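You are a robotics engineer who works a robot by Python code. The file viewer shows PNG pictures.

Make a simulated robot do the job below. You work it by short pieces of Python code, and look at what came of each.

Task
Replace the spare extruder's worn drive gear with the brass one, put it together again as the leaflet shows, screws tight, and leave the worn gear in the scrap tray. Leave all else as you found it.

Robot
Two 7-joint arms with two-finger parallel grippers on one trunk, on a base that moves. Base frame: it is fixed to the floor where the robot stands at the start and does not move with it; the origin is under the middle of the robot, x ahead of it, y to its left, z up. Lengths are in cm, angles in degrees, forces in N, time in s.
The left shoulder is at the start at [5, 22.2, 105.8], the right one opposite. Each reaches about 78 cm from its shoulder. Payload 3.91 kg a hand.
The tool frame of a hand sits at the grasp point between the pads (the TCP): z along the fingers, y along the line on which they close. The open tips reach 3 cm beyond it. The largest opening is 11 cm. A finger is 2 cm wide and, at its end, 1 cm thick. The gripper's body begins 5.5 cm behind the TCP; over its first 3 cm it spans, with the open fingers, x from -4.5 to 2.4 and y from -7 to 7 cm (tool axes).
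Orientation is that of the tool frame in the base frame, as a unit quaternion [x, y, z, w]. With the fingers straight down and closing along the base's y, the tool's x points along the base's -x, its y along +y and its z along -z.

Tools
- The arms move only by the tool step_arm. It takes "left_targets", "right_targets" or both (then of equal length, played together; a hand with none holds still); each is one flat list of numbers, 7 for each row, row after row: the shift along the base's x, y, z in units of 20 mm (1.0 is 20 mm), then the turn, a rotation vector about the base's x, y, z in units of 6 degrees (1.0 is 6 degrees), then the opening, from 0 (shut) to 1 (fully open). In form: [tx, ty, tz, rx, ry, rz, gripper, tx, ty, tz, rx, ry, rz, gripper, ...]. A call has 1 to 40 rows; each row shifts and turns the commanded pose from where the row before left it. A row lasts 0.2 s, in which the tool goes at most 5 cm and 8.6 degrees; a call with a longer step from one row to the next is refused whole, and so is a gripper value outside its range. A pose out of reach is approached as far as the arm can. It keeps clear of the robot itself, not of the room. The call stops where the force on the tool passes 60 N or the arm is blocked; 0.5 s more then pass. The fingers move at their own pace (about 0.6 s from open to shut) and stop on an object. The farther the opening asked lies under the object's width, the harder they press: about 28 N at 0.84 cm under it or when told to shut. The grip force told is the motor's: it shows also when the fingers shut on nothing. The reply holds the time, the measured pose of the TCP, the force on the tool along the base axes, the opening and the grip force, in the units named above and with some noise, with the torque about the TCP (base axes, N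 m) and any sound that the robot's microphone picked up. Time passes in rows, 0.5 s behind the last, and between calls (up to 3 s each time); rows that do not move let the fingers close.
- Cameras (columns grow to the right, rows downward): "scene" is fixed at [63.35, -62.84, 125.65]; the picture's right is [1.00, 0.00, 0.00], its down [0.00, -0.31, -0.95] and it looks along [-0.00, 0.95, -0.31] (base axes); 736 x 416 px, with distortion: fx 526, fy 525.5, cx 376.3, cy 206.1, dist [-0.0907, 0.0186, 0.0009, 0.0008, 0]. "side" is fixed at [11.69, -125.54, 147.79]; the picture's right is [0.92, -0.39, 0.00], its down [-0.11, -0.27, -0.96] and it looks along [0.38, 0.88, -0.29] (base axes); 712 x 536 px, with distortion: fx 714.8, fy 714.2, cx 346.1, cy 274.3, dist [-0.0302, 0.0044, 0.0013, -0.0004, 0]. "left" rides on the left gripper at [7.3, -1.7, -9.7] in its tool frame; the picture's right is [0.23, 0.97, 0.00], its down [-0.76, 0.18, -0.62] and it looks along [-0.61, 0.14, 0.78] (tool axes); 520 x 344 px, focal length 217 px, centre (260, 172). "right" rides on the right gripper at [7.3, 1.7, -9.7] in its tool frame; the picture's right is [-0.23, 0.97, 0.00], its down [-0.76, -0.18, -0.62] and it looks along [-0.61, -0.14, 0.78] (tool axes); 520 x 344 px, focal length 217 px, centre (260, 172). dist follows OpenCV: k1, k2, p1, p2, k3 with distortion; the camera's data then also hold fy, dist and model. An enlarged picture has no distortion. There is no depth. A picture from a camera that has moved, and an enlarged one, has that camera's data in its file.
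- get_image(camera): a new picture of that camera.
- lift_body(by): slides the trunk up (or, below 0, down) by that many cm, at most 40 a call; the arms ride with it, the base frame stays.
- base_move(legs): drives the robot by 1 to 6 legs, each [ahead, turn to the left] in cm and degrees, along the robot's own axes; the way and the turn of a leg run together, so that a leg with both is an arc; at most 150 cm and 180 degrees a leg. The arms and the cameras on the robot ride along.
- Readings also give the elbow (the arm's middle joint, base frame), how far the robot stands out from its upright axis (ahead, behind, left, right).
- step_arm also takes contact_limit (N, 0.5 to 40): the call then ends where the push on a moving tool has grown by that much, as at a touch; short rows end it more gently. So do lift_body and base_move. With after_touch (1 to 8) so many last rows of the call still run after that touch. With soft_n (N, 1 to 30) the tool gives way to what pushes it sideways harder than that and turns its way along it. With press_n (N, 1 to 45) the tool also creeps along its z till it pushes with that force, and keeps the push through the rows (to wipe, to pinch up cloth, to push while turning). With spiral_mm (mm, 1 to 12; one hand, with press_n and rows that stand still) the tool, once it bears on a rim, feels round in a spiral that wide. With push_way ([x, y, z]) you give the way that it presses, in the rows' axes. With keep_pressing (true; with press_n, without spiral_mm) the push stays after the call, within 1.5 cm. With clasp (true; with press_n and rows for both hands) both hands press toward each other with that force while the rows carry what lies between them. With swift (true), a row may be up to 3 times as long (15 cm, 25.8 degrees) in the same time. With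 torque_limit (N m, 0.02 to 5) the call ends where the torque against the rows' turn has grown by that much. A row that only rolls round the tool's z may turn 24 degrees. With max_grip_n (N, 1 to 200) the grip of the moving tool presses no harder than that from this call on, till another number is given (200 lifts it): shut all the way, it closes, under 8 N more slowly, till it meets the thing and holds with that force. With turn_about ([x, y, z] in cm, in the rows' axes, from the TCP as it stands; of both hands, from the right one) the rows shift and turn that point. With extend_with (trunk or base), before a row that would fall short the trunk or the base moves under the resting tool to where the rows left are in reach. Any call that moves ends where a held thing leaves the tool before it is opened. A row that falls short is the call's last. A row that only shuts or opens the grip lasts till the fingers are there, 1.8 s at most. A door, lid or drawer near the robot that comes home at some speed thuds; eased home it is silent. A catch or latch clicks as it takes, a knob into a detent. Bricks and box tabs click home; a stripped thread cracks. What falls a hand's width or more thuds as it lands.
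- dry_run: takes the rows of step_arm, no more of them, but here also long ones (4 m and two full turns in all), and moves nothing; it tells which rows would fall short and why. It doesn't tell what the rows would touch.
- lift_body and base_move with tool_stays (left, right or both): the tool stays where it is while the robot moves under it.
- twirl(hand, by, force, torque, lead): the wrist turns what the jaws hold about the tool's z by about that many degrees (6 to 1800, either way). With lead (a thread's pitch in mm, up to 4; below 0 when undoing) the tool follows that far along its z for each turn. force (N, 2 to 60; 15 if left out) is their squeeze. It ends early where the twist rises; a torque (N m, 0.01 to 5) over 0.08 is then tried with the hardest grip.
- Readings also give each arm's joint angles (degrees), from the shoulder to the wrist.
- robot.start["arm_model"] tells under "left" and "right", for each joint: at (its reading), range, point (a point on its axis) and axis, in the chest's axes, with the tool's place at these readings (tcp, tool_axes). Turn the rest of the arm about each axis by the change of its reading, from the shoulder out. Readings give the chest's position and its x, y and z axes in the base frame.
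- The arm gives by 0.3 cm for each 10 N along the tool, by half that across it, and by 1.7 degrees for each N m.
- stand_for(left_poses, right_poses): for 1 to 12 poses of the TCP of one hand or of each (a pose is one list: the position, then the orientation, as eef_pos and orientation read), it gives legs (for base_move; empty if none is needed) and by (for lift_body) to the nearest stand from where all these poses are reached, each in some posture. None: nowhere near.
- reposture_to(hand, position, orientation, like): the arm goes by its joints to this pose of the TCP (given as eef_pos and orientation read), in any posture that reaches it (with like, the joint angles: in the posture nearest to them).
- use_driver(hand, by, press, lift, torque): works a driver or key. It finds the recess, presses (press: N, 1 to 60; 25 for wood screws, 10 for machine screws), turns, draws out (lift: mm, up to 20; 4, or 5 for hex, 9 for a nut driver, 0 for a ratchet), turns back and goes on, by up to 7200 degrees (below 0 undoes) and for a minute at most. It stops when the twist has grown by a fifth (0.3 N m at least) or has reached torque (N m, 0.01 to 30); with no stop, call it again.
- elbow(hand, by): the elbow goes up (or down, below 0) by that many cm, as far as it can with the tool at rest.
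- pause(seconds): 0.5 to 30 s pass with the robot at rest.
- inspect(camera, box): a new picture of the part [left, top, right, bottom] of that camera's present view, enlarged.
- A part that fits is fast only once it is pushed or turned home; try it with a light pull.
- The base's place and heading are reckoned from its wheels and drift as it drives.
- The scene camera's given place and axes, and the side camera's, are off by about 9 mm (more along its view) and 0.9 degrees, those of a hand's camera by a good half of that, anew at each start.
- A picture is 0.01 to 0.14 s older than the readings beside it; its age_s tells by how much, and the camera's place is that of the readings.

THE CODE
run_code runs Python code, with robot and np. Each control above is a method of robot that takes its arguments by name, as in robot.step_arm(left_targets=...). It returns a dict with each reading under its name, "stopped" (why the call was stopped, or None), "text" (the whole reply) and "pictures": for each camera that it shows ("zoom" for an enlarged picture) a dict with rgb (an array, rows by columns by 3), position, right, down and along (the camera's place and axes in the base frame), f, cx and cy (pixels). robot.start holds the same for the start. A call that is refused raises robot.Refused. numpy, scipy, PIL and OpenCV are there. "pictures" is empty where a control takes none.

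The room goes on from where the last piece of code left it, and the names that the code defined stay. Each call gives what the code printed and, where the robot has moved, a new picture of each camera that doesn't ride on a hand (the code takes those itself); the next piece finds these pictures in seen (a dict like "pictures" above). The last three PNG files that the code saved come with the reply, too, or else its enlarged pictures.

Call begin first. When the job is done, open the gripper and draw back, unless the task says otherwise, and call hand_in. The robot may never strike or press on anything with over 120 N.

Request:
begin()

```text
The code runs in /workdir/runs/start0.
time_s: 0.0
left_eef_pos: [26.4, 9.19, 117.31]
left_orientation: [0.0, 1.0, 0.0, 0.0]
left_force: [-0.1, 0.0, 0.4]
left_moment: [-0.03, 0.01, 0.01]
left_width: 10.98
left_grip_force: 0.0
left_joint angles: [127.1, 28.3, -68.0, 103.4, -44.4, 115.2, -87.5]
left_elbow: [25.95, 34.9, 122.65]
right_eef_pos: [36.96, -15.89, 113.65]
right_orientation: [0.0, 1.0, 0.001, 0.001]
right_force: [0.3, 0.1, 0.3]
right_moment: [-0.01, -0.01, -0.01]
right_width: 10.99
right_grip_force: 0.1
right_joint angles: [122.9, 38.0, -80.4, 95.7, -58.5, 115.2, -112.8]
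right_elbow: [25.63, -39.03, 119.76]
trunk travel left (down, up): [-30.0, 18.2]
robot x, y, heading: [-0.21, 0.08, 0.3]
stands out: [41.5, 29.3, 41.2, 45.6]
chest position: [-0.06, 0.06, 105.75]
chest axes: [[1.0, 0.0, 0.0], [0.0, 1.0, 0.0], [0.0, 0.0, 1.0]]
at 0 s; pictures: scene, side
```

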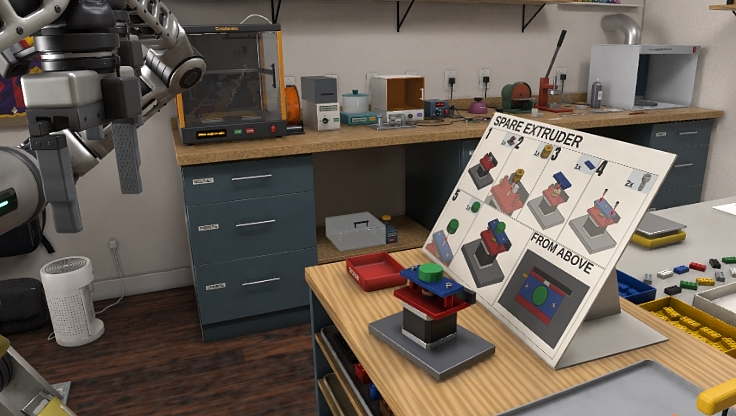

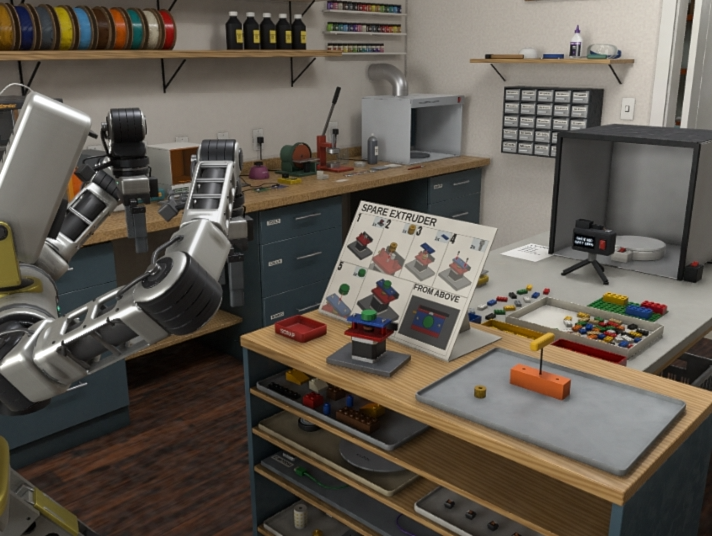

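```python
import numpy as np, json
from PIL import Image
print(robot.start.keys())
print(robot.start['arm_model'])
def save(p,name):
    Image.fromarray(np.asarray(p['rgb']).astype(np.uint8)).save(name)
r=robot.inspect(camera='scene',box=[420,105,690,375]); save(r['pictures']['zoom'],'a.png')
print(r['text'])
print({k:(v if k!='rgb' else v.shape) for k,v in r['pictures']['zoom'].items()})
r=robot.inspect(camera='scene',box=[360,250,510,390]); save(r['pictures']['zoom'],'b.png')
r=robot.inspect(camera='side',box=[410,320,700,480]); save(r['pictures']['zoom'],'c.png')
```

```text
dict_keys(['stopped', 'text', 'time_s', 'left_eef_pos', 'left_orientation', 'left_force', 'left_moment', 'left_width', 'left_grip_force', 'left_joint angles', 'left_elbow', 'right_eef_pos', 'right_orientation', 'right_force', 'right_moment', 'right_width', 'right_grip_force', 'right_joint angles', 'right_elbow', 'trunk travel left (down, up)', 'robot x, y, heading', 'stands out', 'chest position', 'chest axes', 'pictures', 'arm_model'])
{'left': {'at': [127.13, 28.27, -68.01, 103.38, -44.36, 115.16, -87.47], 'range': [[-66.0, 170.0], [-23.0, 147.0], [-147.0, 147.0], [2.0, 144.0], [-164.0, 164.0], [-115.0, 115.0], [-172.0, 172.0]], 'point': [[5.0, 15.78, 0.0], [5.0, 22.22, 0.0], [11.27, 26.45, 4.75], [26.14, 34.69, 16.95], [27.18, 26.9, 22.16], [26.37, 9.19, 30.49], [26.37, 9.19, 24.99]], 'axis': [[0.0, -1.0, 0.0], [-0.6037, 0.0, 0.7972], [-0.7021, -0.4737, -0.5317], [0.7012, -0.3298, -0.6322], [0.0417, 0.9041, -0.4253], [0.999, -0.0457, 0.0008], [-0.0008, 0.0002, 1.0]], 'slides': [False, False, False, False, False, False, False], 'tcp': [26.38, 9.19, 11.49], 'tool_axes': [[-1.0, 0.0016, -0.0008], [0.0016, 1.0, -0.0002], [0.0008, -0.0002, -1.0]]}, 'right': {'at': [122.94, 37.99, -80.4, 95.68, -58.49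, 115.16, -112.82], 'range': [[-66.0, 170.0], [-23.0, 147.0], [-147.0, 147.0], [2.0, 144.0], [-164.0, 164.0], [-115.0, 115.0], [-172.0, 172.0]], 'point': [[5.0, -15.78, 0.0], [5.0, -22.22, 0.0], [10.91, -27.72, 3.83], [25.52, -38.99, 13.69], [30.16, -32.37, 18.56], [37.03, -16.03, 26.89], [37.03, -16.03, 21.39]], 'axis': [[0.0, -1.0, 0.0], [0.5437, 0.0, -0.8393], [0.6615, -0.6155, 0.4286], [-0.6223, -0.1315, 0.7717], [0.3511, 0.8342, 0.4253], [-0.9217, 0.3879, 0.0001], [0.0, 0.0001, -1.0]], 'slides': [False, False, False, False, False, False, False], 'tcp': [37.03, -16.03, 7.89], 'tool_axes': [[-1.0, 0.0001, 0.0], [0.0001, 1.0, 0.0001], [0.0, 0.0001, -1.0]]}}
1.48 times; it has an f, cx and cy of its own
{'position': array([ 63.35, -62.84, 125.65]), 'right': array([1.    , 0.0018, 0.    ]), 'down': array([ 6.000e-04, -3.098e-01, -9.508e-01]), 'along': array([-0.0017,  0.9508, -0.3098]), 'f': 779.7, 'cx': 138.5, 'cy': 155.5, 'age_s': 0.11, 'rgb': (416, 736, 3)}
at 0 s; pictures: a.png, b.png, c.png
```

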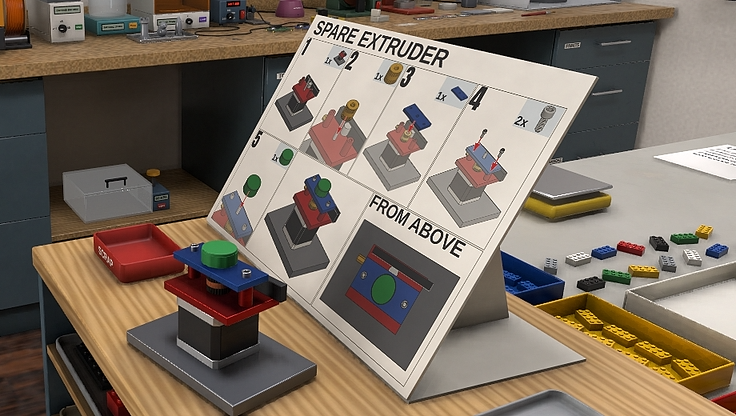

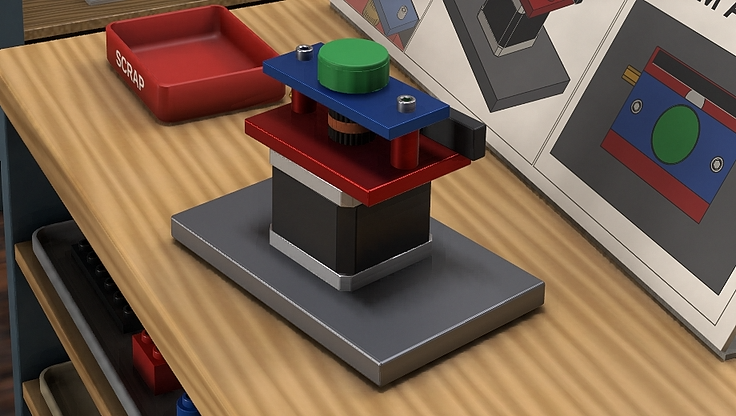

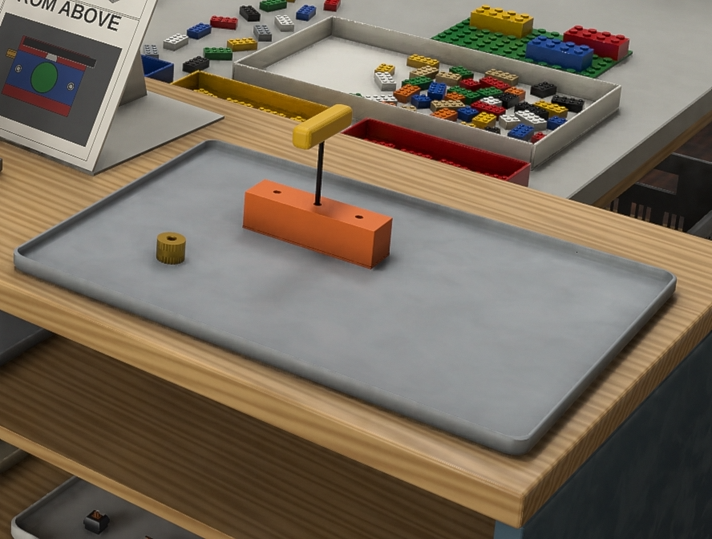

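```python
r=robot.inspect(camera='scene',box=[460,125,580,215]); save(r['pictures']['zoom'],'a.png')
r=robot.inspect(camera='scene',box=[520,140,680,260]); save(r['pictures']['zoom'],'b.png')
r=robot.inspect(camera='scene',box=[420,185,600,345]); save(r['pictures']['zoom'],'c.png')
```

```text
at 0 s; pictures: a.png, b.png, c.png
```

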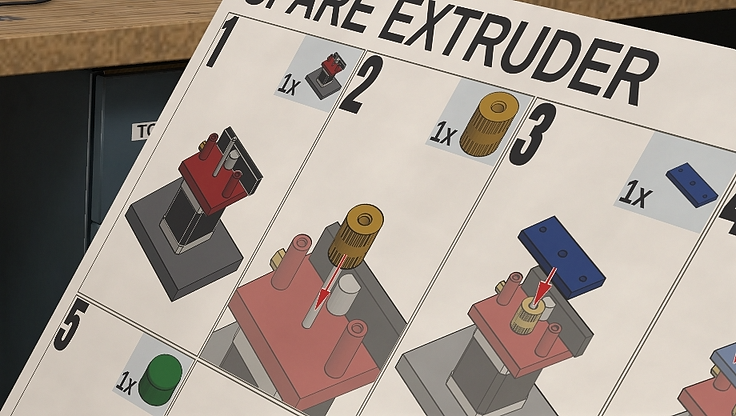

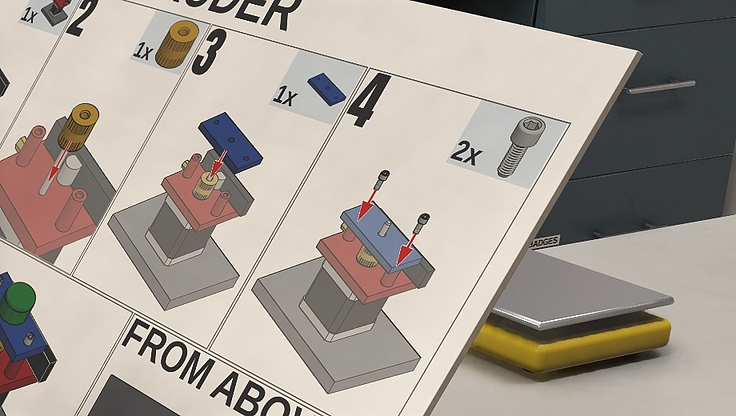

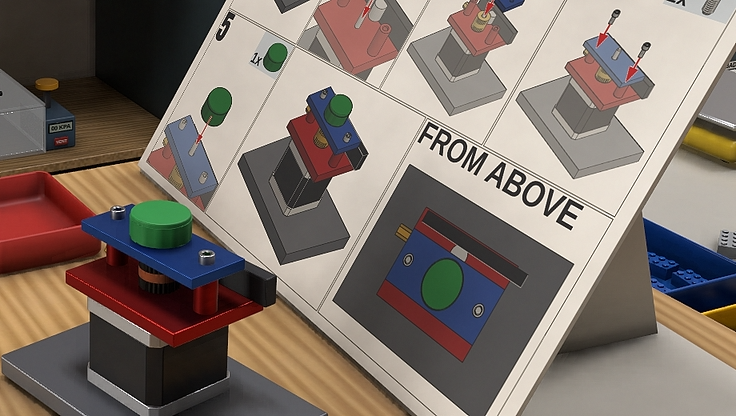

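```python
import cv2
from scipy.spatial.transform import Rotation as Rot
S=robot.start['pictures']
for k in S: print(k,{a:(b if a!='rgb' else b.shape) for a,b in S[k].items()})
def ray(p,u,v):
    f=p['f']; fy=p.get('fy',f)
    if p.get('dist') is not None:
        K=np.array([[f,0,p['cx']],[0,fy,p['cy']],[0,0,1.]])
        x,y=cv2.undistortPoints(np.array([[[u,v]]],float),K,np.array(p['dist'],float))[0,0]
    else:
        x,y=(u-p['cx'])/f,(v-p['cy'])/fy
    d=np.array(p['right'])*x+np.array(p['down'])*y+np.array(p['along'])
    return np.array(p['position'],float),d/np.linalg.norm(d)
def tri(*obs):
    A=np.zeros((3,3));b=np.zeros(3);R=[]
    for p,u,v in obs:
        o,d=ray(p,u,v);M=np.eye(3)-np.outer(d,d);A+=M;b+=M@o;R.append((o,M))
    X=np.linalg.solve(A,b)
    return X,[round(float(np.linalg.norm(M@(X-o))),3) for o,M in R]
def onz(p,u,v,z):
    o,d=ray(p,u,v);return o+d*(z-o[2])/d[2]
def proj(p,X):
    q=np.array(X,float)-np.array(p['position']);
    x,y,z=q@np.array(p['right']),q@np.array(p['down']),q@np.array(p['along'])
    f=p['f']; fy=p.get('fy',f)
    if p.get('dist') is not None:
        K=np.array([[f,0,p['cx']],[0,fy,p['cy']],[0,0,1.]])
        return cv2.projectPoints(np.array([[x,y,z]]),np.zeros(3),np.zeros(3),K,np.array(p['dist'],float))[0][0,0]
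    return np.array([p['cx']+f*x/z,p['cy']+fy*y/z])
np.set_printoptions(precision=3,suppress=True,linewidth=160)
sc,sd=S['scene'],S['side']
print('knob',tri((sc,430,268),(sd,369,313)))
print('bench corner',tri((sc,304,268),(sd,241,337)))
print('base front corner',tri((sc,438,376),(sd,389,372)))
print('leaflet TR',tri((sc,677,154),(sd,497,228)))
print('leaflet TL',tri((sc,496,112),(sd,360,201)))
print('leaflet BR',tri((sc,555,369),(sd,447,361)))
print('tray corner',tri((sc,648,361),(sd,497,349)))
```

```text
scene {'position': array([ 63.35, -62.84, 125.65]), 'right': array([1.    , 0.0018, 0.    ]), 'down': array([ 6.000e-04, -3.098e-01, -9.508e-01]), 'along': array([-0.0017,  0.9508, -0.3098]), 'f': 526.0, 'cx': 376.3, 'cy': 206.1, 'fy': 525.5, 'dist': array([-0.0907,  0.0186,  0.0009,  0.0008,  0.    ]), 'model': 'radial', 'age_s': 0.11, 'rgb': (416, 736, 3)}
right {'position': array([ 29.77, -14.54, 123.34]), 'right': array([ 2.271e-01,  9.738e-01, -8.000e-04]), 'down': array([ 0.7606, -0.1769,  0.6247]), 'along': array([ 0.6082, -0.1425, -0.7809]), 'f': 216.7, 'cx': 260.0, 'cy': 172.0, 'age_s': 0.013, 'rgb': (344, 520, 3)}
left {'position': array([ 19.16,   7.4 , 126.95]), 'right': array([-0.2263,  0.9741, -0.0011]), 'down': array([0.7619, 0.1777, 0.6229]), 'along': array([ 0.6069,  0.1401, -0.7823]), 'f': 216.7, 'cx': 260.0, 'cy': 172.0, 'age_s': 0.028, 'rgb': (344, 520, 3)}
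side {'position': array([  11.69, -125.54,  147.79]), 'right': array([ 0.9199, -0.3921,  0.    ]), 'down': array([-0.1142, -0.2679, -0.9567]), 'along': array([ 0.3751,  0.88  , -0.2912]), 'f': 714.8, 'cx': 346.1, 'cy': 274.3, 'fy': 714.2, 'dist': array([-0.0302,  0.0044,  0.0013, -0.0004,  0.    ]), 'model': 'radial', 'age_s': 0.052, 'rgb': (536, 712, 3)}
knob (array([70.143, -0.607, 97.241]), [0.284, 0.284])
bench corner (array([49.805, 25.732, 85.228]), [0.443, 0.443])
base front corner (array([ 70.301, -10.41 ,  87.985]), [0.527, 0.527])
leaflet TR (array([102.76 ,   3.096, 111.518]), [0.126, 0.126])
leaflet TL (array([ 87.272,  42.702, 111.444]), [0.288, 0.288])
leaflet BR (array([85.218, -7.682, 86.743]), [0.477, 0.477])
tray corner (array([96.251, -9.279, 88.468]), [0.225, 0.225])
at 0 s; pictures: none, as the robot has not moved
```

```python
zt=86
for n,(u,v) in dict(c1=(241,337),c2=(622,494),gear=(480,397),blockL=(510,383),blockR=(563,402),trayFL=(417,398),trayFR=(623,473),trayBR=(686,405),scrap=(300,335),base1=(389,376),base2=(327,362),base3=(411,360)).items():
    print(n,onz(sd,u,v,zt))
for n,(u,v) in dict(c1=(304,268),c2=(390,416),scrap=(378,277),base1=(438,382),base2=(369,331),base3=(495,352)).items():
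    print(n,onz(sc,u,v,zt))
save(S['right'],'a.png');save(S['left'],'b.png')
print(robot.start['text'])
```

```text
c1 [49.528 25.009 86.   ]
c2 [ 85.071 -57.694  86.   ]
gear [ 83.287 -22.454  86.   ]
blockL [ 92.154 -19.629  86.   ]
blockR [ 96.46  -30.383  86.   ]
trayFL [ 72.081 -18.095  86.   ]
trayFR [ 89.303 -53.42   86.   ]
trayBR [116.807 -40.543  86.   ]
scrap [62.46  20.851 86.   ]
base1 [71.546 -7.252 86.   ]
base2 [62.567  4.123 86.   ]
base3 [79.406 -1.932 86.   ]
c1 [50.244 23.012 86.   ]
c2 [ 64.766 -15.727  86.   ]
scrap [63.495 19.397 86.   ]
base1 [70.695 -9.693 86.   ]
base2 [62.202  1.923 86.   ]
base3 [78.925 -3.397 86.   ]
time_s: 0.0
left_eef_pos: [26.4, 9.19, 117.31]
left_orientation: [0.0, 1.0, 0.0, 0.0]
left_force: [-0.1, 0.0, 0.4]
left_moment: [-0.03, 0.01, 0.01]
left_width: 10.98
left_grip_force: 0.0
left_joint angles: [127.1, 28.3, -68.0, 103.4, -44.4, 115.2, -87.5]
left_elbow: [25.95, 34.9, 122.65]
right_eef_pos: [36.96, -15.89, 113.65]
right_orientation: [0.0, 1.0, 0.001, 0.001]
right_force: [0.3, 0.1, 0.3]
right_moment: [-0.01, -0.01, -0.01]
right_width: 10.99
right_grip_force: 0.1
right_joint angles: [122.9, 38.0, -80.4, 95.7, -58.5, 115.2, -112.8]
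right_elbow: [25.63, -39.03, 119.76]
trunk travel left (down, up): [-30.0, 18.2]
robot x, y, heading: [-0.21, 0.08, 0.3]
stands out: [41.5, 29.3, 41.2, 45.6]
chest position: [-0.06, 0.06, 105.75]
chest axes: [[1.0, 0.0, 0.0], [0.0, 1.0, 0.0], [0.0, 0.0, 1.0]]
at 0 s; pictures: a.png, b.png
```

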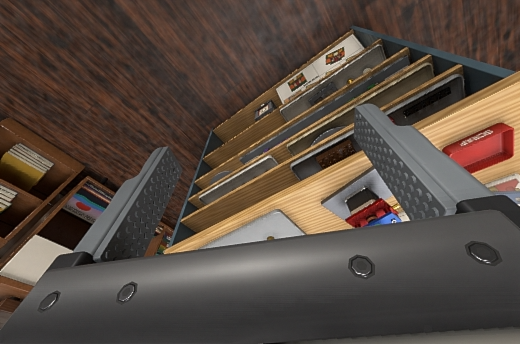

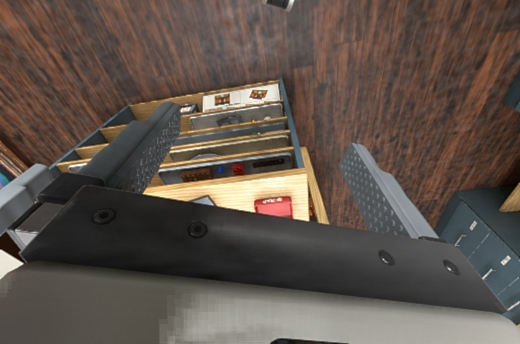

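```python
r=robot.lift_body(by=15); print(r['text'])
r=robot.step_arm(right_targets=[-1,0,-1,0,0,0,1]*6,left_targets=[-0.3,1,-1,0,0,0,1]*6); print(r['text'])
```

```text
time_s: 2.4
left_eef_pos: [26.4, 9.3, 132.34]
left_orientation: [0.0, 1.0, 0.0, 0.0]
left_force: [-0.8, -0.5, -0.2]
left_moment: [0.01, -0.03, 0.01]
left_width: 10.98
left_grip_force: 0.0
left_joint angles: [127.2, 28.3, -68.0, 103.2, -44.3, 115.2, -87.5]
left_elbow: [26.01, 34.73, 137.72]
right_eef_pos: [37.1, -16.09, 128.56]
right_orientation: [0.0, 1.0, 0.001, 0.001]
right_force: [-0.2, -1.0, 0.6]
right_moment: [0.0, 0.03, 0.02]
right_width: 10.99
right_grip_force: 0.1
right_joint angles: [123.0, 38.0, -80.5, 95.6, -58.5, 115.2, -112.9]
right_elbow: [25.71, -39.29, 134.6]
trunk travel left (down, up): [-45.0, 3.2]
robot x, y, heading: [-0.21, 0.08, 0.3]
stands out: [41.6, 29.3, 41.3, 45.6]
chest position: [-0.08, 0.03, 120.72]
chest axes: [[1.0, 0.0, -0.0001], [0.0, 1.0, 0.0], [0.0001, 0.0, 1.0]]
time_s: 4.1
left_eef_pos: [22.75, 21.12, 120.17]
left_orientation: [0.0, 1.0, -0.001, 0.001]
left_force: [-0.1, 0.0, -0.1]
left_moment: [0.02, 0.0, -0.03]
left_width: 10.98
left_grip_force: 0.0
left_joint angles: [125.4, 63.4, -78.7, 136.3, -46.6, 105.8, -99.2]
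left_elbow: [16.83, 47.77, 129.98]
right_eef_pos: [24.89, -15.83, 116.94]
right_orientation: [0.0, 1.0, 0.001, 0.002]
right_force: [-0.5, 0.9, 0.8]
right_moment: [-0.01, 0.0, 0.0]
right_width: 10.99
right_grip_force: 0.1
right_joint angles: [126.0, 51.5, -88.7, 135.8, -53.3, 94.1, -94.1]
right_elbow: [21.1, -44.32, 132.39]
left joints allow a turn about the tool's z of: [80.0, -280.0]
right joints allow a turn about the tool's z of: [290.0, -90.0]
trunk travel left (down, up): [-45.0, 3.2]
robot x, y, heading: [-0.21, 0.08, 0.3]
stands out: [29.4, 29.3, 54.0, 50.2]
chest position: [-0.01, 0.03, 120.87]
chest axes: [[1.0, 0.0, -0.0002], [0.0, 1.0, 0.0001], [0.0002, -0.0001, 1.0]]
at 4 s; pictures: scene, side
```

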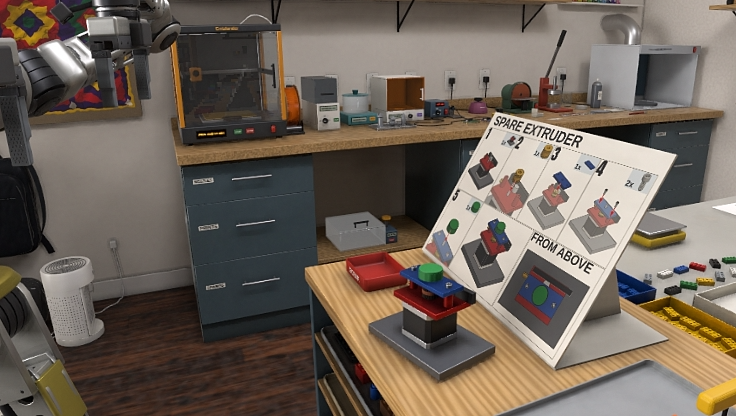

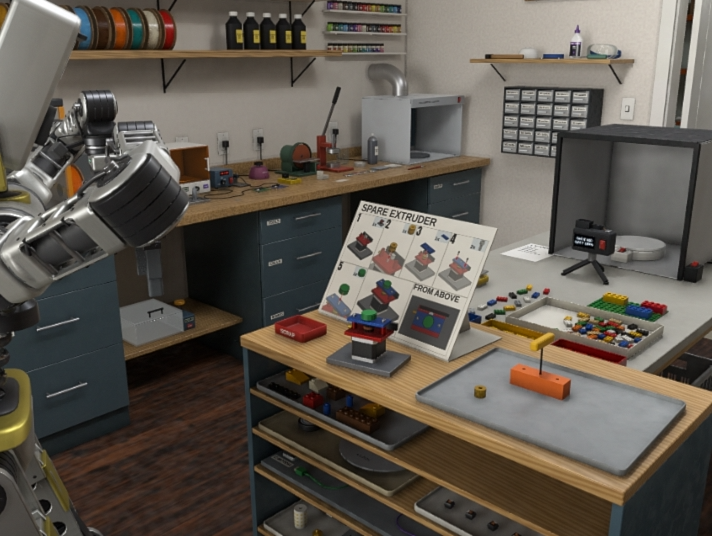

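```python
TH=np.radians(23.0)
U=np.array([np.cos(TH),np.sin(TH),0]);V=np.array([-np.sin(TH),np.cos(TH),0]);Z=np.array([0,0,1.])
def B(u,v,z): return u*U+v*V+z*Z
def uv(X): X=np.array(X,float); return np.array([X@U,X@V,X[2]])
t=B(8,-28,0); x,y,h=r['robot x, y, heading']
d=t[:2]-np.array([x,y]); a=np.degrees(np.arctan2(d[1],d[0])); L=np.linalg.norm(d)
print(a,L)
r=robot.base_move(legs=[[0,a-h],[L,0],[0,23-a]]); print(r['text'])
```

```text
-50.83366712408262 29.314878820790558
time_s: 11.7
left_eef_pos: [30.65, 5.35, 120.13]
left_orientation: [-0.193, 0.981, 0.0, 0.0]
left_force: [0.4, 0.0, 0.6]
left_moment: [-0.04, -0.03, -0.03]
left_width: 10.98
left_grip_force: 0.0
left_joint angles: [125.4, 63.1, -78.5, 136.2, -46.4, 105.9, -98.9]
left_elbow: [15.28, 28.08, 129.92]
right_eef_pos: [46.75, -28.06, 116.97]
right_orientation: [-0.194, 0.981, -0.001, -0.001]
right_force: [1.5, -0.5, -0.1]
right_moment: [0.02, -0.04, 0.01]
right_width: 10.99
right_grip_force: 0.0
right_joint angles: [125.8, 51.5, -88.7, 135.5, -53.4, 94.3, -94.3]
right_elbow: [53.94, -55.9, 132.42]
trunk travel left (down, up): [-45.0, 3.2]
robot x, y, heading: [17.51, -22.93, 22.5]
stands out: [29.5, 29.3, 53.9, 50.2]
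chest position: [17.54, -22.85, 120.83]
chest axes: [[0.9247, 0.3807, -0.0001], [-0.3807, 0.9247, 0.0002], [0.0002, -0.0002, 1.0]]
at 12 s; pictures: scene, side
```

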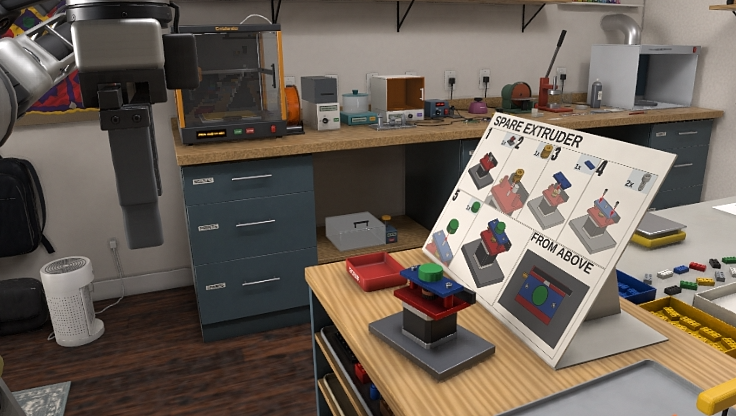

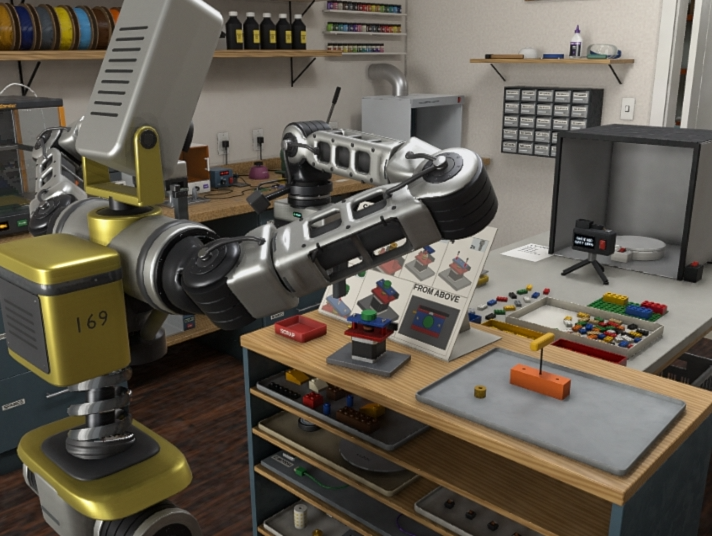

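```python
r=robot.base_move(legs=[[13.5,0]]); print(r['text'])
last=r
def pose(h,r=None):
    r=r or last
    return np.array(r[h+'_eef_pos'],float),Rot.from_quat(r[h+'_orientation'])
print(uv(pose('right')[0]),uv(pose('left')[0]),uv(r['chest position']))
g=robot.get_image(camera='right'); print(g['text']); print(g.keys()); save(g['pictures']['right'],'a.png')
```

```text
time_s: 13.3
left_eef_pos: [42.91, 10.28, 120.1]
left_orientation: [-0.193, 0.981, -0.001, -0.001]
left_force: [0.7, 1.2, -0.5]
left_moment: [0.0, -0.02, 0.02]
left_width: 10.98
left_grip_force: 0.1
left_joint angles: [125.4, 63.1, -78.5, 136.2, -46.4, 105.9, -98.9]
left_elbow: [27.54, 32.89, 129.79]
right_eef_pos: [58.98, -22.91, 116.92]
right_orientation: [-0.193, 0.981, -0.001, -0.001]
right_force: [0.1, 0.0, -1.1]
right_moment: [0.01, 0.0, -0.01]
right_width: 10.99
right_grip_force: 0.0
right_joint angles: [125.8, 51.5, -88.7, 135.5, -53.4, 94.2, -94.3]
right_elbow: [66.23, -50.6, 132.61]
trunk travel left (down, up): [-45.0, 3.2]
robot x, y, heading: [29.76, -17.39, 22.2]
stands out: [29.6, 29.3, 53.9, 50.2]
chest position: [29.7, -17.82, 120.86]
chest axes: [[0.9251, 0.3797, -0.0004], [-0.3797, 0.9251, 0.0], [0.0004, 0.0002, 1.0]]
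[ 45.34  -44.134 116.92 ] [ 43.516  -7.303 120.1  ] [ 20.376 -28.008 120.86 ]
taken
dict_keys(['stopped', 'text', 'taken', 'pictures'])
at 13 s; pictures: scene, side, a.png
```

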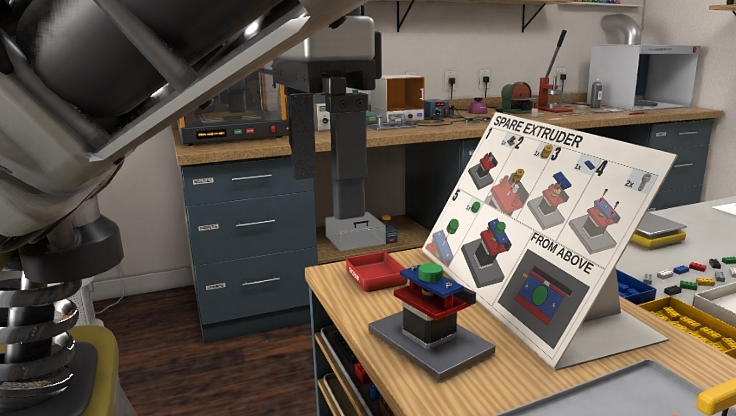

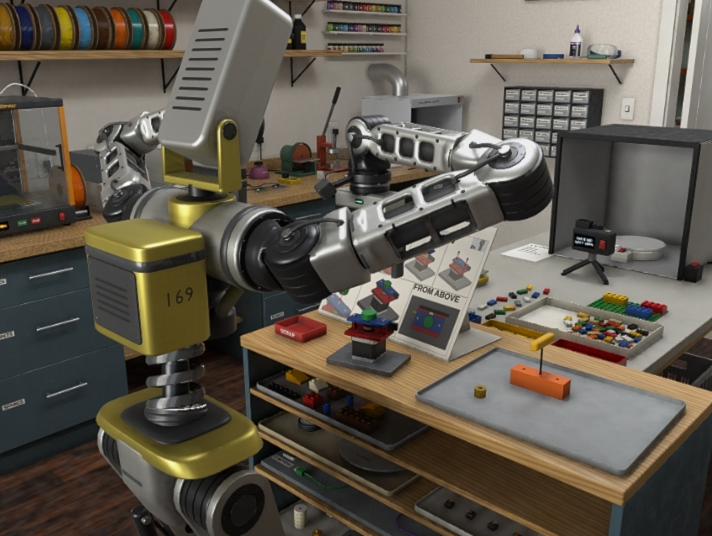

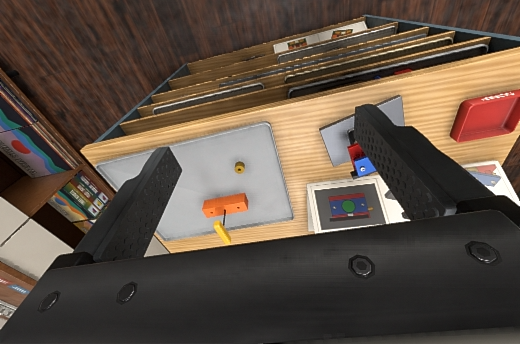

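```python
P=[];Q=[];C=[];J=[]
for i in range(8):
    r=robot.pause(seconds=0.5); P.append(r['right_eef_pos']);Q.append(r['right_orientation']);J.append(r['right_joint angles'])
    g=robot.get_image(camera='right')['pictures']['right']; C.append(np.r_[g['position'],g['along']])
print(np.array(P));print(np.array(Q));print(np.array(C));print(np.array(J))
print(r['text']); print({k:r[k] for k in r if k not in('text','pictures')})
last=r
```

```text
[[ 59.   -22.91 116.94]
 [ 59.   -22.91 116.94]
 [ 59.   -22.91 116.93]
 [ 59.   -22.91 116.93]
 [ 59.   -22.91 116.93]
 [ 59.   -22.91 116.93]
 [ 59.   -22.91 116.93]
 [ 59.   -22.91 116.93]]
[[-0.193  0.981 -0.001 -0.001]
 [-0.193  0.981 -0.001 -0.001]
 [-0.193  0.981 -0.001 -0.001]
 [-0.193  0.981 -0.001 -0.001]
 [-0.193  0.981 -0.001 -0.001]
 [-0.193  0.981 -0.001 -0.001]
 [-0.193  0.981 -0.001 -0.001]
 [-0.193  0.981 -0.001 -0.001]]
[[ 51.61  -24.23  126.67    0.616   0.1    -0.781]
 [ 51.62  -24.23  126.67    0.616   0.1    -0.781]
 [ 51.62  -24.23  126.67    0.616   0.1    -0.781]
 [ 51.62  -24.23  126.67    0.616   0.1    -0.781]
 [ 51.62  -24.23  126.67    0.616   0.1    -0.781]
 [ 51.62  -24.23  126.67    0.616   0.1    -0.781]
 [ 51.62  -24.23  126.67    0.616   0.1    -0.781]
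 [ 51.62  -24.23  126.67    0.616   0.1    -0.781]]
[[125.8  51.5 -88.7 135.5 -53.4  94.2 -94.3]
 [125.8  51.5 -88.7 135.5 -53.4  94.2 -94.3]
 [125.8  51.5 -88.7 135.5 -53.4  94.2 -94.3]
 [125.8  51.5 -88.7 135.5 -53.4  94.2 -94.3]
 [125.8  51.5 -88.7 135.5 -53.4  94.2 -94.3]
 [125.8  51.5 -88.7 135.5 -53.4  94.2 -94.3]
 [125.8  51.5 -88.7 135.5 -53.4  94.2 -94.3]
 [125.8  51.5 -88.7 135.5 -53.4  94.2 -94.3]]
time_s: 17.4
left_eef_pos: [42.93, 10.29, 120.11]
left_orientation: [-0.193, 0.981, -0.001, -0.001]
left_force: [0.8, -0.3, 0.5]
left_mean force: [-0.18, 0.46, 0.02]
left_moment: [0.0, 0.01, -0.01]
left_width: 10.98
left_grip_force: 0.0
left_joint angles: [125.4, 63.1, -78.5, 136.2, -46.4, 105.9, -98.9]
left_elbow: [27.54, 32.89, 129.79]
right_eef_pos: [59.0, -22.91, 116.93]
right_orientation: [-0.193, 0.981, -0.001, -0.001]
right_force: [-0.1, 0.1, -0.5]
right_mean force: [0.43, 0.14, 0.0]
right_moment: [0.02, 0.01, -0.03]
right_width: 10.99
right_grip_force: 0.0
right_joint angles: [125.8, 51.5, -88.7, 135.5, -53.4, 94.2, -94.3]
right_elbow: [66.23, -50.6, 132.61]
trunk travel left (down, up): [-45.0, 3.2]
robot x, y, heading: [29.81, -17.37, 22.2]
stands out: [29.5, 29.3, 53.9, 50.2]
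chest position: [29.72, -17.82, 120.86]
chest axes: [[0.9251, 0.3797, 0.0], [-0.3797, 0.9251, 0.0], [0.0, 0.0, 1.0]]
{'stopped': None, 'time_s': 17.4, 'left_eef_pos': [42.93, 10.29, 120.11], 'left_orientation': [-0.193, 0.981, -0.001, -0.001], 'left_force': [0.8, -0.3, 0.5], 'left_mean force': [-0.18, 0.46, 0.02], 'left_moment': [0.0, 0.01, -0.01], 'left_width': 10.98, 'left_grip_force': 0.0, 'left_joint angles': [125.4, 63.1, -78.5, 136.2, -46.4, 105.9, -98.9], 'left_elbow': [27.54, 32.89, 129.79], 'right_eef_pos': [59.0, -22.91, 116.93], 'right_orientation': [-0.193, 0.981, -0.001, -0.001], 'right_force': [-0.1, 0.1, -0.5], 'right_mean force': [0.43, 0.14, 0.0], 'right_moment': [0.02, 0.01, -0.03], 'right_width': 10.99, 'right_grip_force': 0.0, 'right_joint angles': [125.8, 51.5, -88.7, 135.5, -53.4, 94.2, -94.3], 'right_elbow': [66.23, -50.6, 132.61], 'trunk travel left (down, up)': [-45.0, 3.2], 'robot x, y, heading': [29.81, -17.37, 22.2], 'stands out': [29.5, 29.3, 53.9, 50.2], 'chest position': [29.72, -17.82, 120.86], 'chest axes': [[0.9251, 0.3797, 0.0], [-0.3797, 0.9251, 0.0], [0.0, 0.0, 1.0]]}
at 17 s; pictures: scene, side
```

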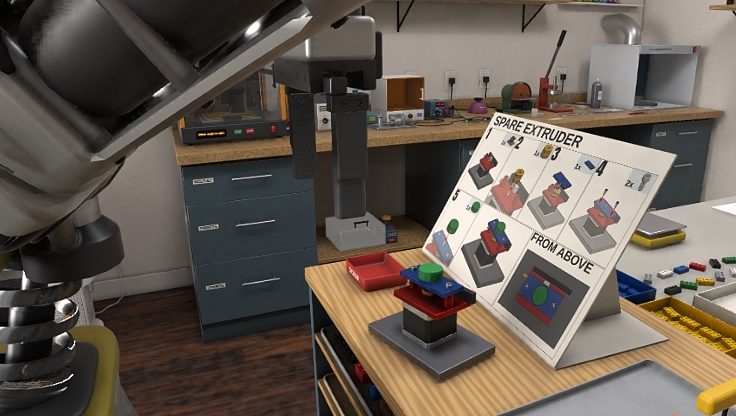

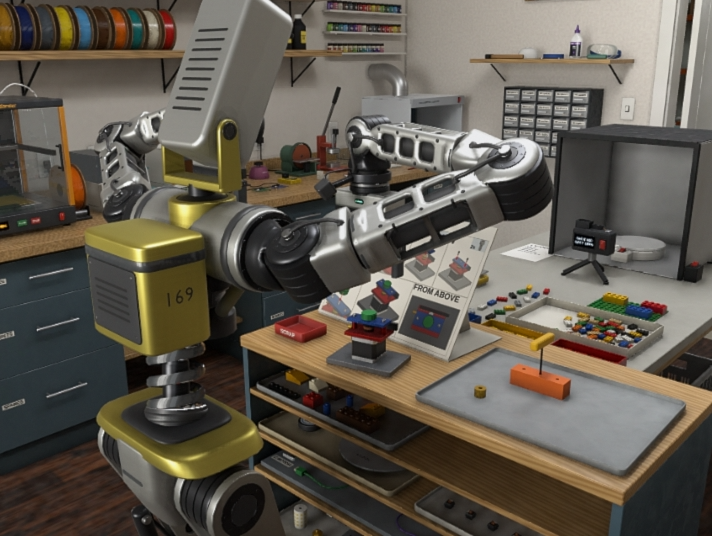

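```python
R0=Rot.from_quat([0,1,0,0])
def RD(yaw=0,tu=0,tv=0):
    # yaw about z relative to the bench; tu, tv: tilts about bench U and V axes
    return Rot.from_rotvec(np.radians(tu)*U)*Rot.from_rotvec(np.radians(tv)*V)*Rot.from_rotvec([0,0,TH+np.radians(yaw)])*R0
G={'left':1.0,'right':1.0}
def upd(r):
    global last
    if 'right_eef_pos' in r: last=r
    return r
def brief(h='right',r=None):
    r=r or last; p,R=pose(h,r)
    e=(R*RD().inv()); zt=R.apply([0,0,1]); yt=R.apply([0,1,0])
    yaw=np.degrees(np.arctan2(-yt@U,yt@V))
    f=r.get(h+'_mean force',r[h+'_force'])
    s=f"{h} uvz={uv(p)} yaw={yaw:.1f} zaxis={uv(zt)} F={uv(f).round(1)} M={uv(r[h+'_moment']).round(2)} w={r[h+'_width']} g={r[h+'_grip_force']} stop={r['stopped']}"
    ex=[l for l in r['text'].split('\n') if not l.startswith(('time_s','left_','right_','trunk travel','robot x','stands out','chest ','left joints','right joints'))]
    print(s, ex if ex else '')
def rows_to(h,p,R,g,step=2.0,rstep=6.0,n=None):
    p0,Rc=pose(h)
    p=p0 if p is None else np.array(p,float); R=Rc if R is None else R
    d=p-p0; rv=np.degrees((R*Rc.inv()).as_rotvec())
    if n is None: n=int(max(1,np.ceil(np.linalg.norm(d)/step),np.ceil(np.linalg.norm(rv)/rstep)))
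    return [list(d/n/2)+list(rv/n/6)+[g] for i in range(n)]
def run(h,rows,**kw):
    return upd(robot.step_arm(**{h+'_targets':[float(x) for row in rows for x in row]},**kw))
def move(h,p=None,R=None,g=None,step=2.0,rstep=6.0,show=True,hold=0,**kw):
    if g is not None: G[h]=g
    rows=rows_to(h,p,R,G[h],step,rstep)+[[0]*6+[G[h]]]*hold
    while rows:
        r=run(h,rows[:40],**kw); rows=rows[40:]
        if r['stopped']: break
    if show: brief(h)
    return r
def dry(h,p,R):
    rows=rows_to(h,p,R,G[h],n=10)
    return robot.dry_run(**{h+'_targets':[float(x) for row in rows for x in row]})['text']
def shot(cam,box=None,name=None):
    if box is None: p=robot.get_image(camera=cam)['pictures'][cam]
    else: p=robot.inspect(camera=cam,box=[int(round(b)) for b in box])['pictures']['zoom']
    p=dict(p); p['cam']=cam
    if cam in('left','right'): p['tcp'],p['R']=pose(cam)
    if name: save(p,name)
    return p
print(dry('right',B(62,-28,108),RD()))
move('right',B(62,-28,108),RD())
p=shot('right',name='a.png')
```

```text
every row is in reach
right uvz=[ 61.734 -28.084 108.03 ] yaw=-0.0 zaxis=[ 0.004  0.001 -1.   ] F=[ 0.5 -0.5  1. ] M=[ 0.01  0.02 -0.02] w=10.99 g=0.0 stop=None
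at 20 s; pictures: scene, side, a.png
```

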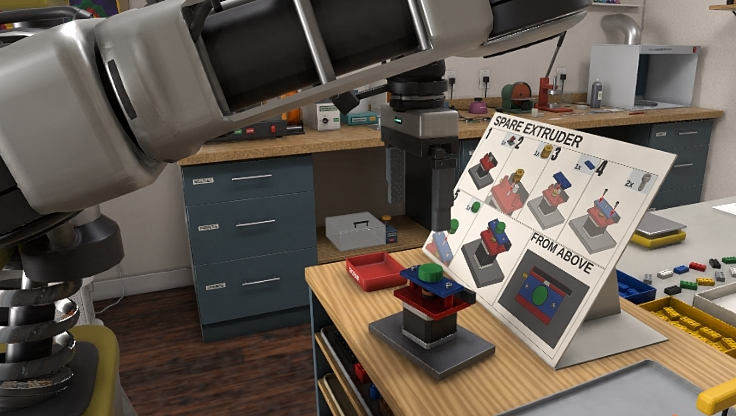

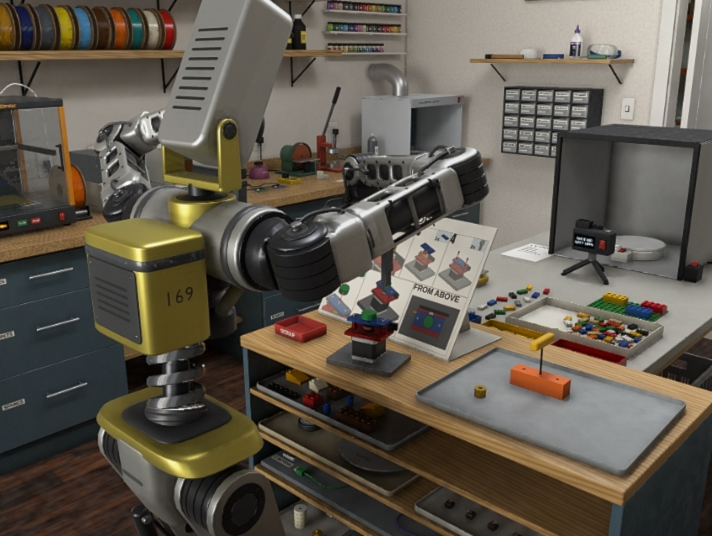

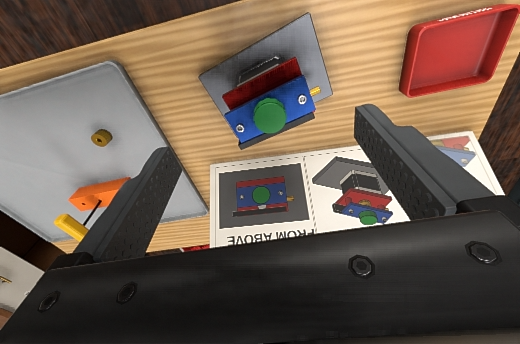

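```python
p=shot('right',[205,55,335,155],'a.png')
p=shot('right',[57,110,143,167],'b.png')
p=shot('right',[205,150,405,250],'c.png')
print({k:v for k,v in p.items() if k!='rgb'})
```

```text
{'position': array([ 60.4 ,  -3.01, 117.49]), 'right': array([-0.169,  0.986,  0.001]), 'down': array([0.768, 0.131, 0.627]), 'along': array([ 0.618,  0.107, -0.779]), 'f': 563.3, 'cx': 143.0, 'cy': 99.2, 'age_s': 0.027, 'cam': 'right', 'tcp': array([ 67.8 ,  -1.73, 108.03]), 'R': Rotation.from_matrix(array([[-0.921, -0.39 ,  0.004],
                            [-0.39 ,  0.921,  0.003],
                            [-0.004,  0.001, -1.   ]]))}
at 20 s; pictures: a.png, b.png, c.png
```

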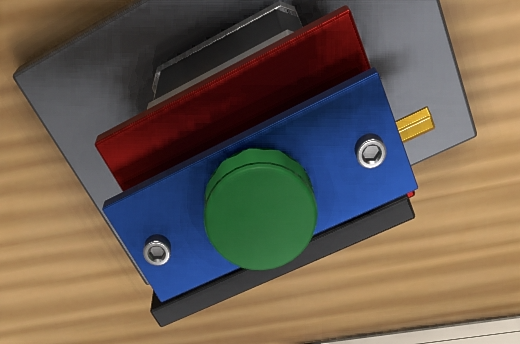

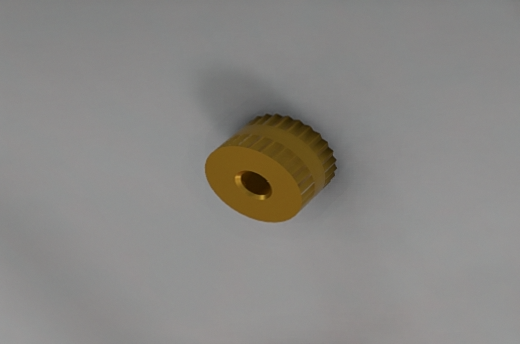

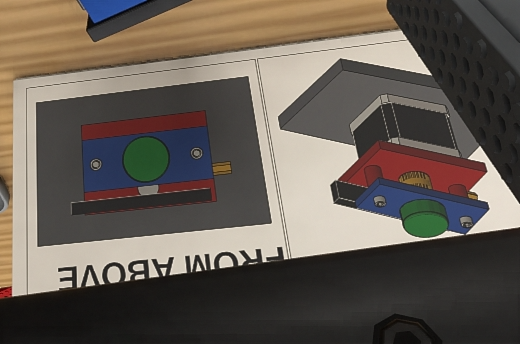

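```python
import time
t0=time.time()
def tiles(cam):
    return [shot(cam,b) for b in ([173,0,346,115],[173,115,346,230],[0,40,173,155],[346,0,519,115])]
CAL={'right':[],'left':[]}
poses=[(62,-28,108,0,0,0),(64,-28,104,0,0,0),(64,-30,105,35,0,0),(64,-26,105,-35,0,0),(64,-27,106,-70,0,0),(64,-29,106,70,0,0),(62,-28,107,0,0,-18),(66,-28,107,0,0,15),(63,-30,107,0,18,0),(63,-26,107,0,-18,0),(66,-32,112,10,0,-10),(60,-24,104,-15,0,-10)]
for (u,v,z,yw,tu,tv) in poses:
    d=dry('right',B(u,v,z),RD(yw,tu,tv))
    if not d.startswith('every'): print((u,v,z,yw,tu,tv),d); continue
    move('right',B(u,v,z),RD(yw,tu,tv),show=False); upd(robot.pause(seconds=0.5)); brief()
    CAL['right'].append(tiles('right'))
print(time.time()-t0)
def sheet(ps,name,cols=3):
    ims=[np.asarray(p['rgb'] if isinstance(p,dict) else p) for p in ps]
    H=max(i.shape[0] for i in ims);W=max(i.shape[1] for i in ims)
    rows=(len(ims)+cols-1)//cols
    o=np.zeros((rows*H,cols*W,3),np.uint8)
    for k,i in enumerate(ims): o[k//cols*H:k//cols*H+i.shape[0],k%cols*W:k%cols*W+i.shape[1]]=i
    Image.fromarray(o).save(name)
sheet([c[0] for c in CAL['right']],'a.png')
```

```text
right uvz=[ 62.173 -27.998 107.93 ] yaw=0.5 zaxis=[-0.002  0.002 -1.   ] F=[ 0.2 -0.1 -0.3] M=[-0.   -0.01 -0.01] w=10.99 g=0.1 stop=None 
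right uvz=[ 64.075 -27.893 103.83 ] yaw=-0.5 zaxis=[ 0.006 -0.001 -1.   ] F=[-0.1  0.1 -0.2] M=[-0.02  0.01  0.03] w=10.99 g=0.0 stop=None 
right uvz=[ 63.868 -30.044 105.24 ] yaw=35.3 zaxis=[ 0.    -0.002 -1.   ] F=[-0.4  0.   0.3] M=[-0.03  0.04  0.  ] w=10.99 g=0.1 stop=None 
right uvz=[ 64.118 -26.076 105.01 ] yaw=-35.1 zaxis=[-0.001  0.003 -1.   ] F=[-0.4  0.2  0.1] M=[0. 0. 0.] w=10.99 g=0.1 stop=None 
right uvz=[ 64.002 -27.091 105.91 ] yaw=-70.0 zaxis=[ 0.     0.003 -1.   ] F=[ 0.  -0.4  0.3] M=[-0.02 -0.01 -0.02] w=10.99 g=0.1 stop=None 
right uvz=[ 63.98  -28.885 106.05 ] yaw=67.2 zaxis=[ 0.005 -0.002 -1.   ] F=[-0.2  0.2  0. ] M=[-0.03  0.01  0.02] w=10.99 g=0.1 stop=None 
right uvz=[ 61.928 -28.166 106.82 ] yaw=0.0 zaxis=[ 0.311  0.003 -0.95 ] F=[-0.2 -0.4  0.3] M=[ 0.03 -0.   -0.03] w=10.99 g=0.0 stop=None 
right uvz=[ 65.869 -27.786 107.09 ] yaw=-0.1 zaxis=[-0.257 -0.002 -0.966] F=[ 0.  -0.4  0. ] M=[0.   0.01 0.02] w=10.99 g=0.1 stop=None 
right uvz=[ 63.194 -30.148 106.89 ] yaw=0.2 zaxis=[-0.006  0.311 -0.95 ] F=[-0.1 -0.1 -0.3] M=[-0.02 -0.04 -0.01] w=10.99 g=0.1 stop=None 
right uvz=[ 62.996 -26.11  106.88 ] yaw=-0.2 zaxis=[ 0.007 -0.31  -0.951] F=[ 0.3 -0.5 -0.1] M=[ 0.01 -0.   -0.02] w=10.99 g=0.0 stop=None 
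right uvz=[ 65.884 -32.127 112.19 ] yaw=10.1 zaxis=[ 0.166 -0.003 -0.986] F=[ 0.   0.1 -0.6] M=[-0.01 -0.02  0.01] w=10.99 g=0.1 stop=None 
right uvz=[ 60.098 -23.75  104.02 ] yaw=-14.9 zaxis=[ 0.18   0.003 -0.984] F=[ 0.   0.1 -0.2] M=[0.   0.   0.01] w=10.99 g=0.0 stop=None 
44.591355323791504
at 50 s; pictures: scene, side, a.png
```

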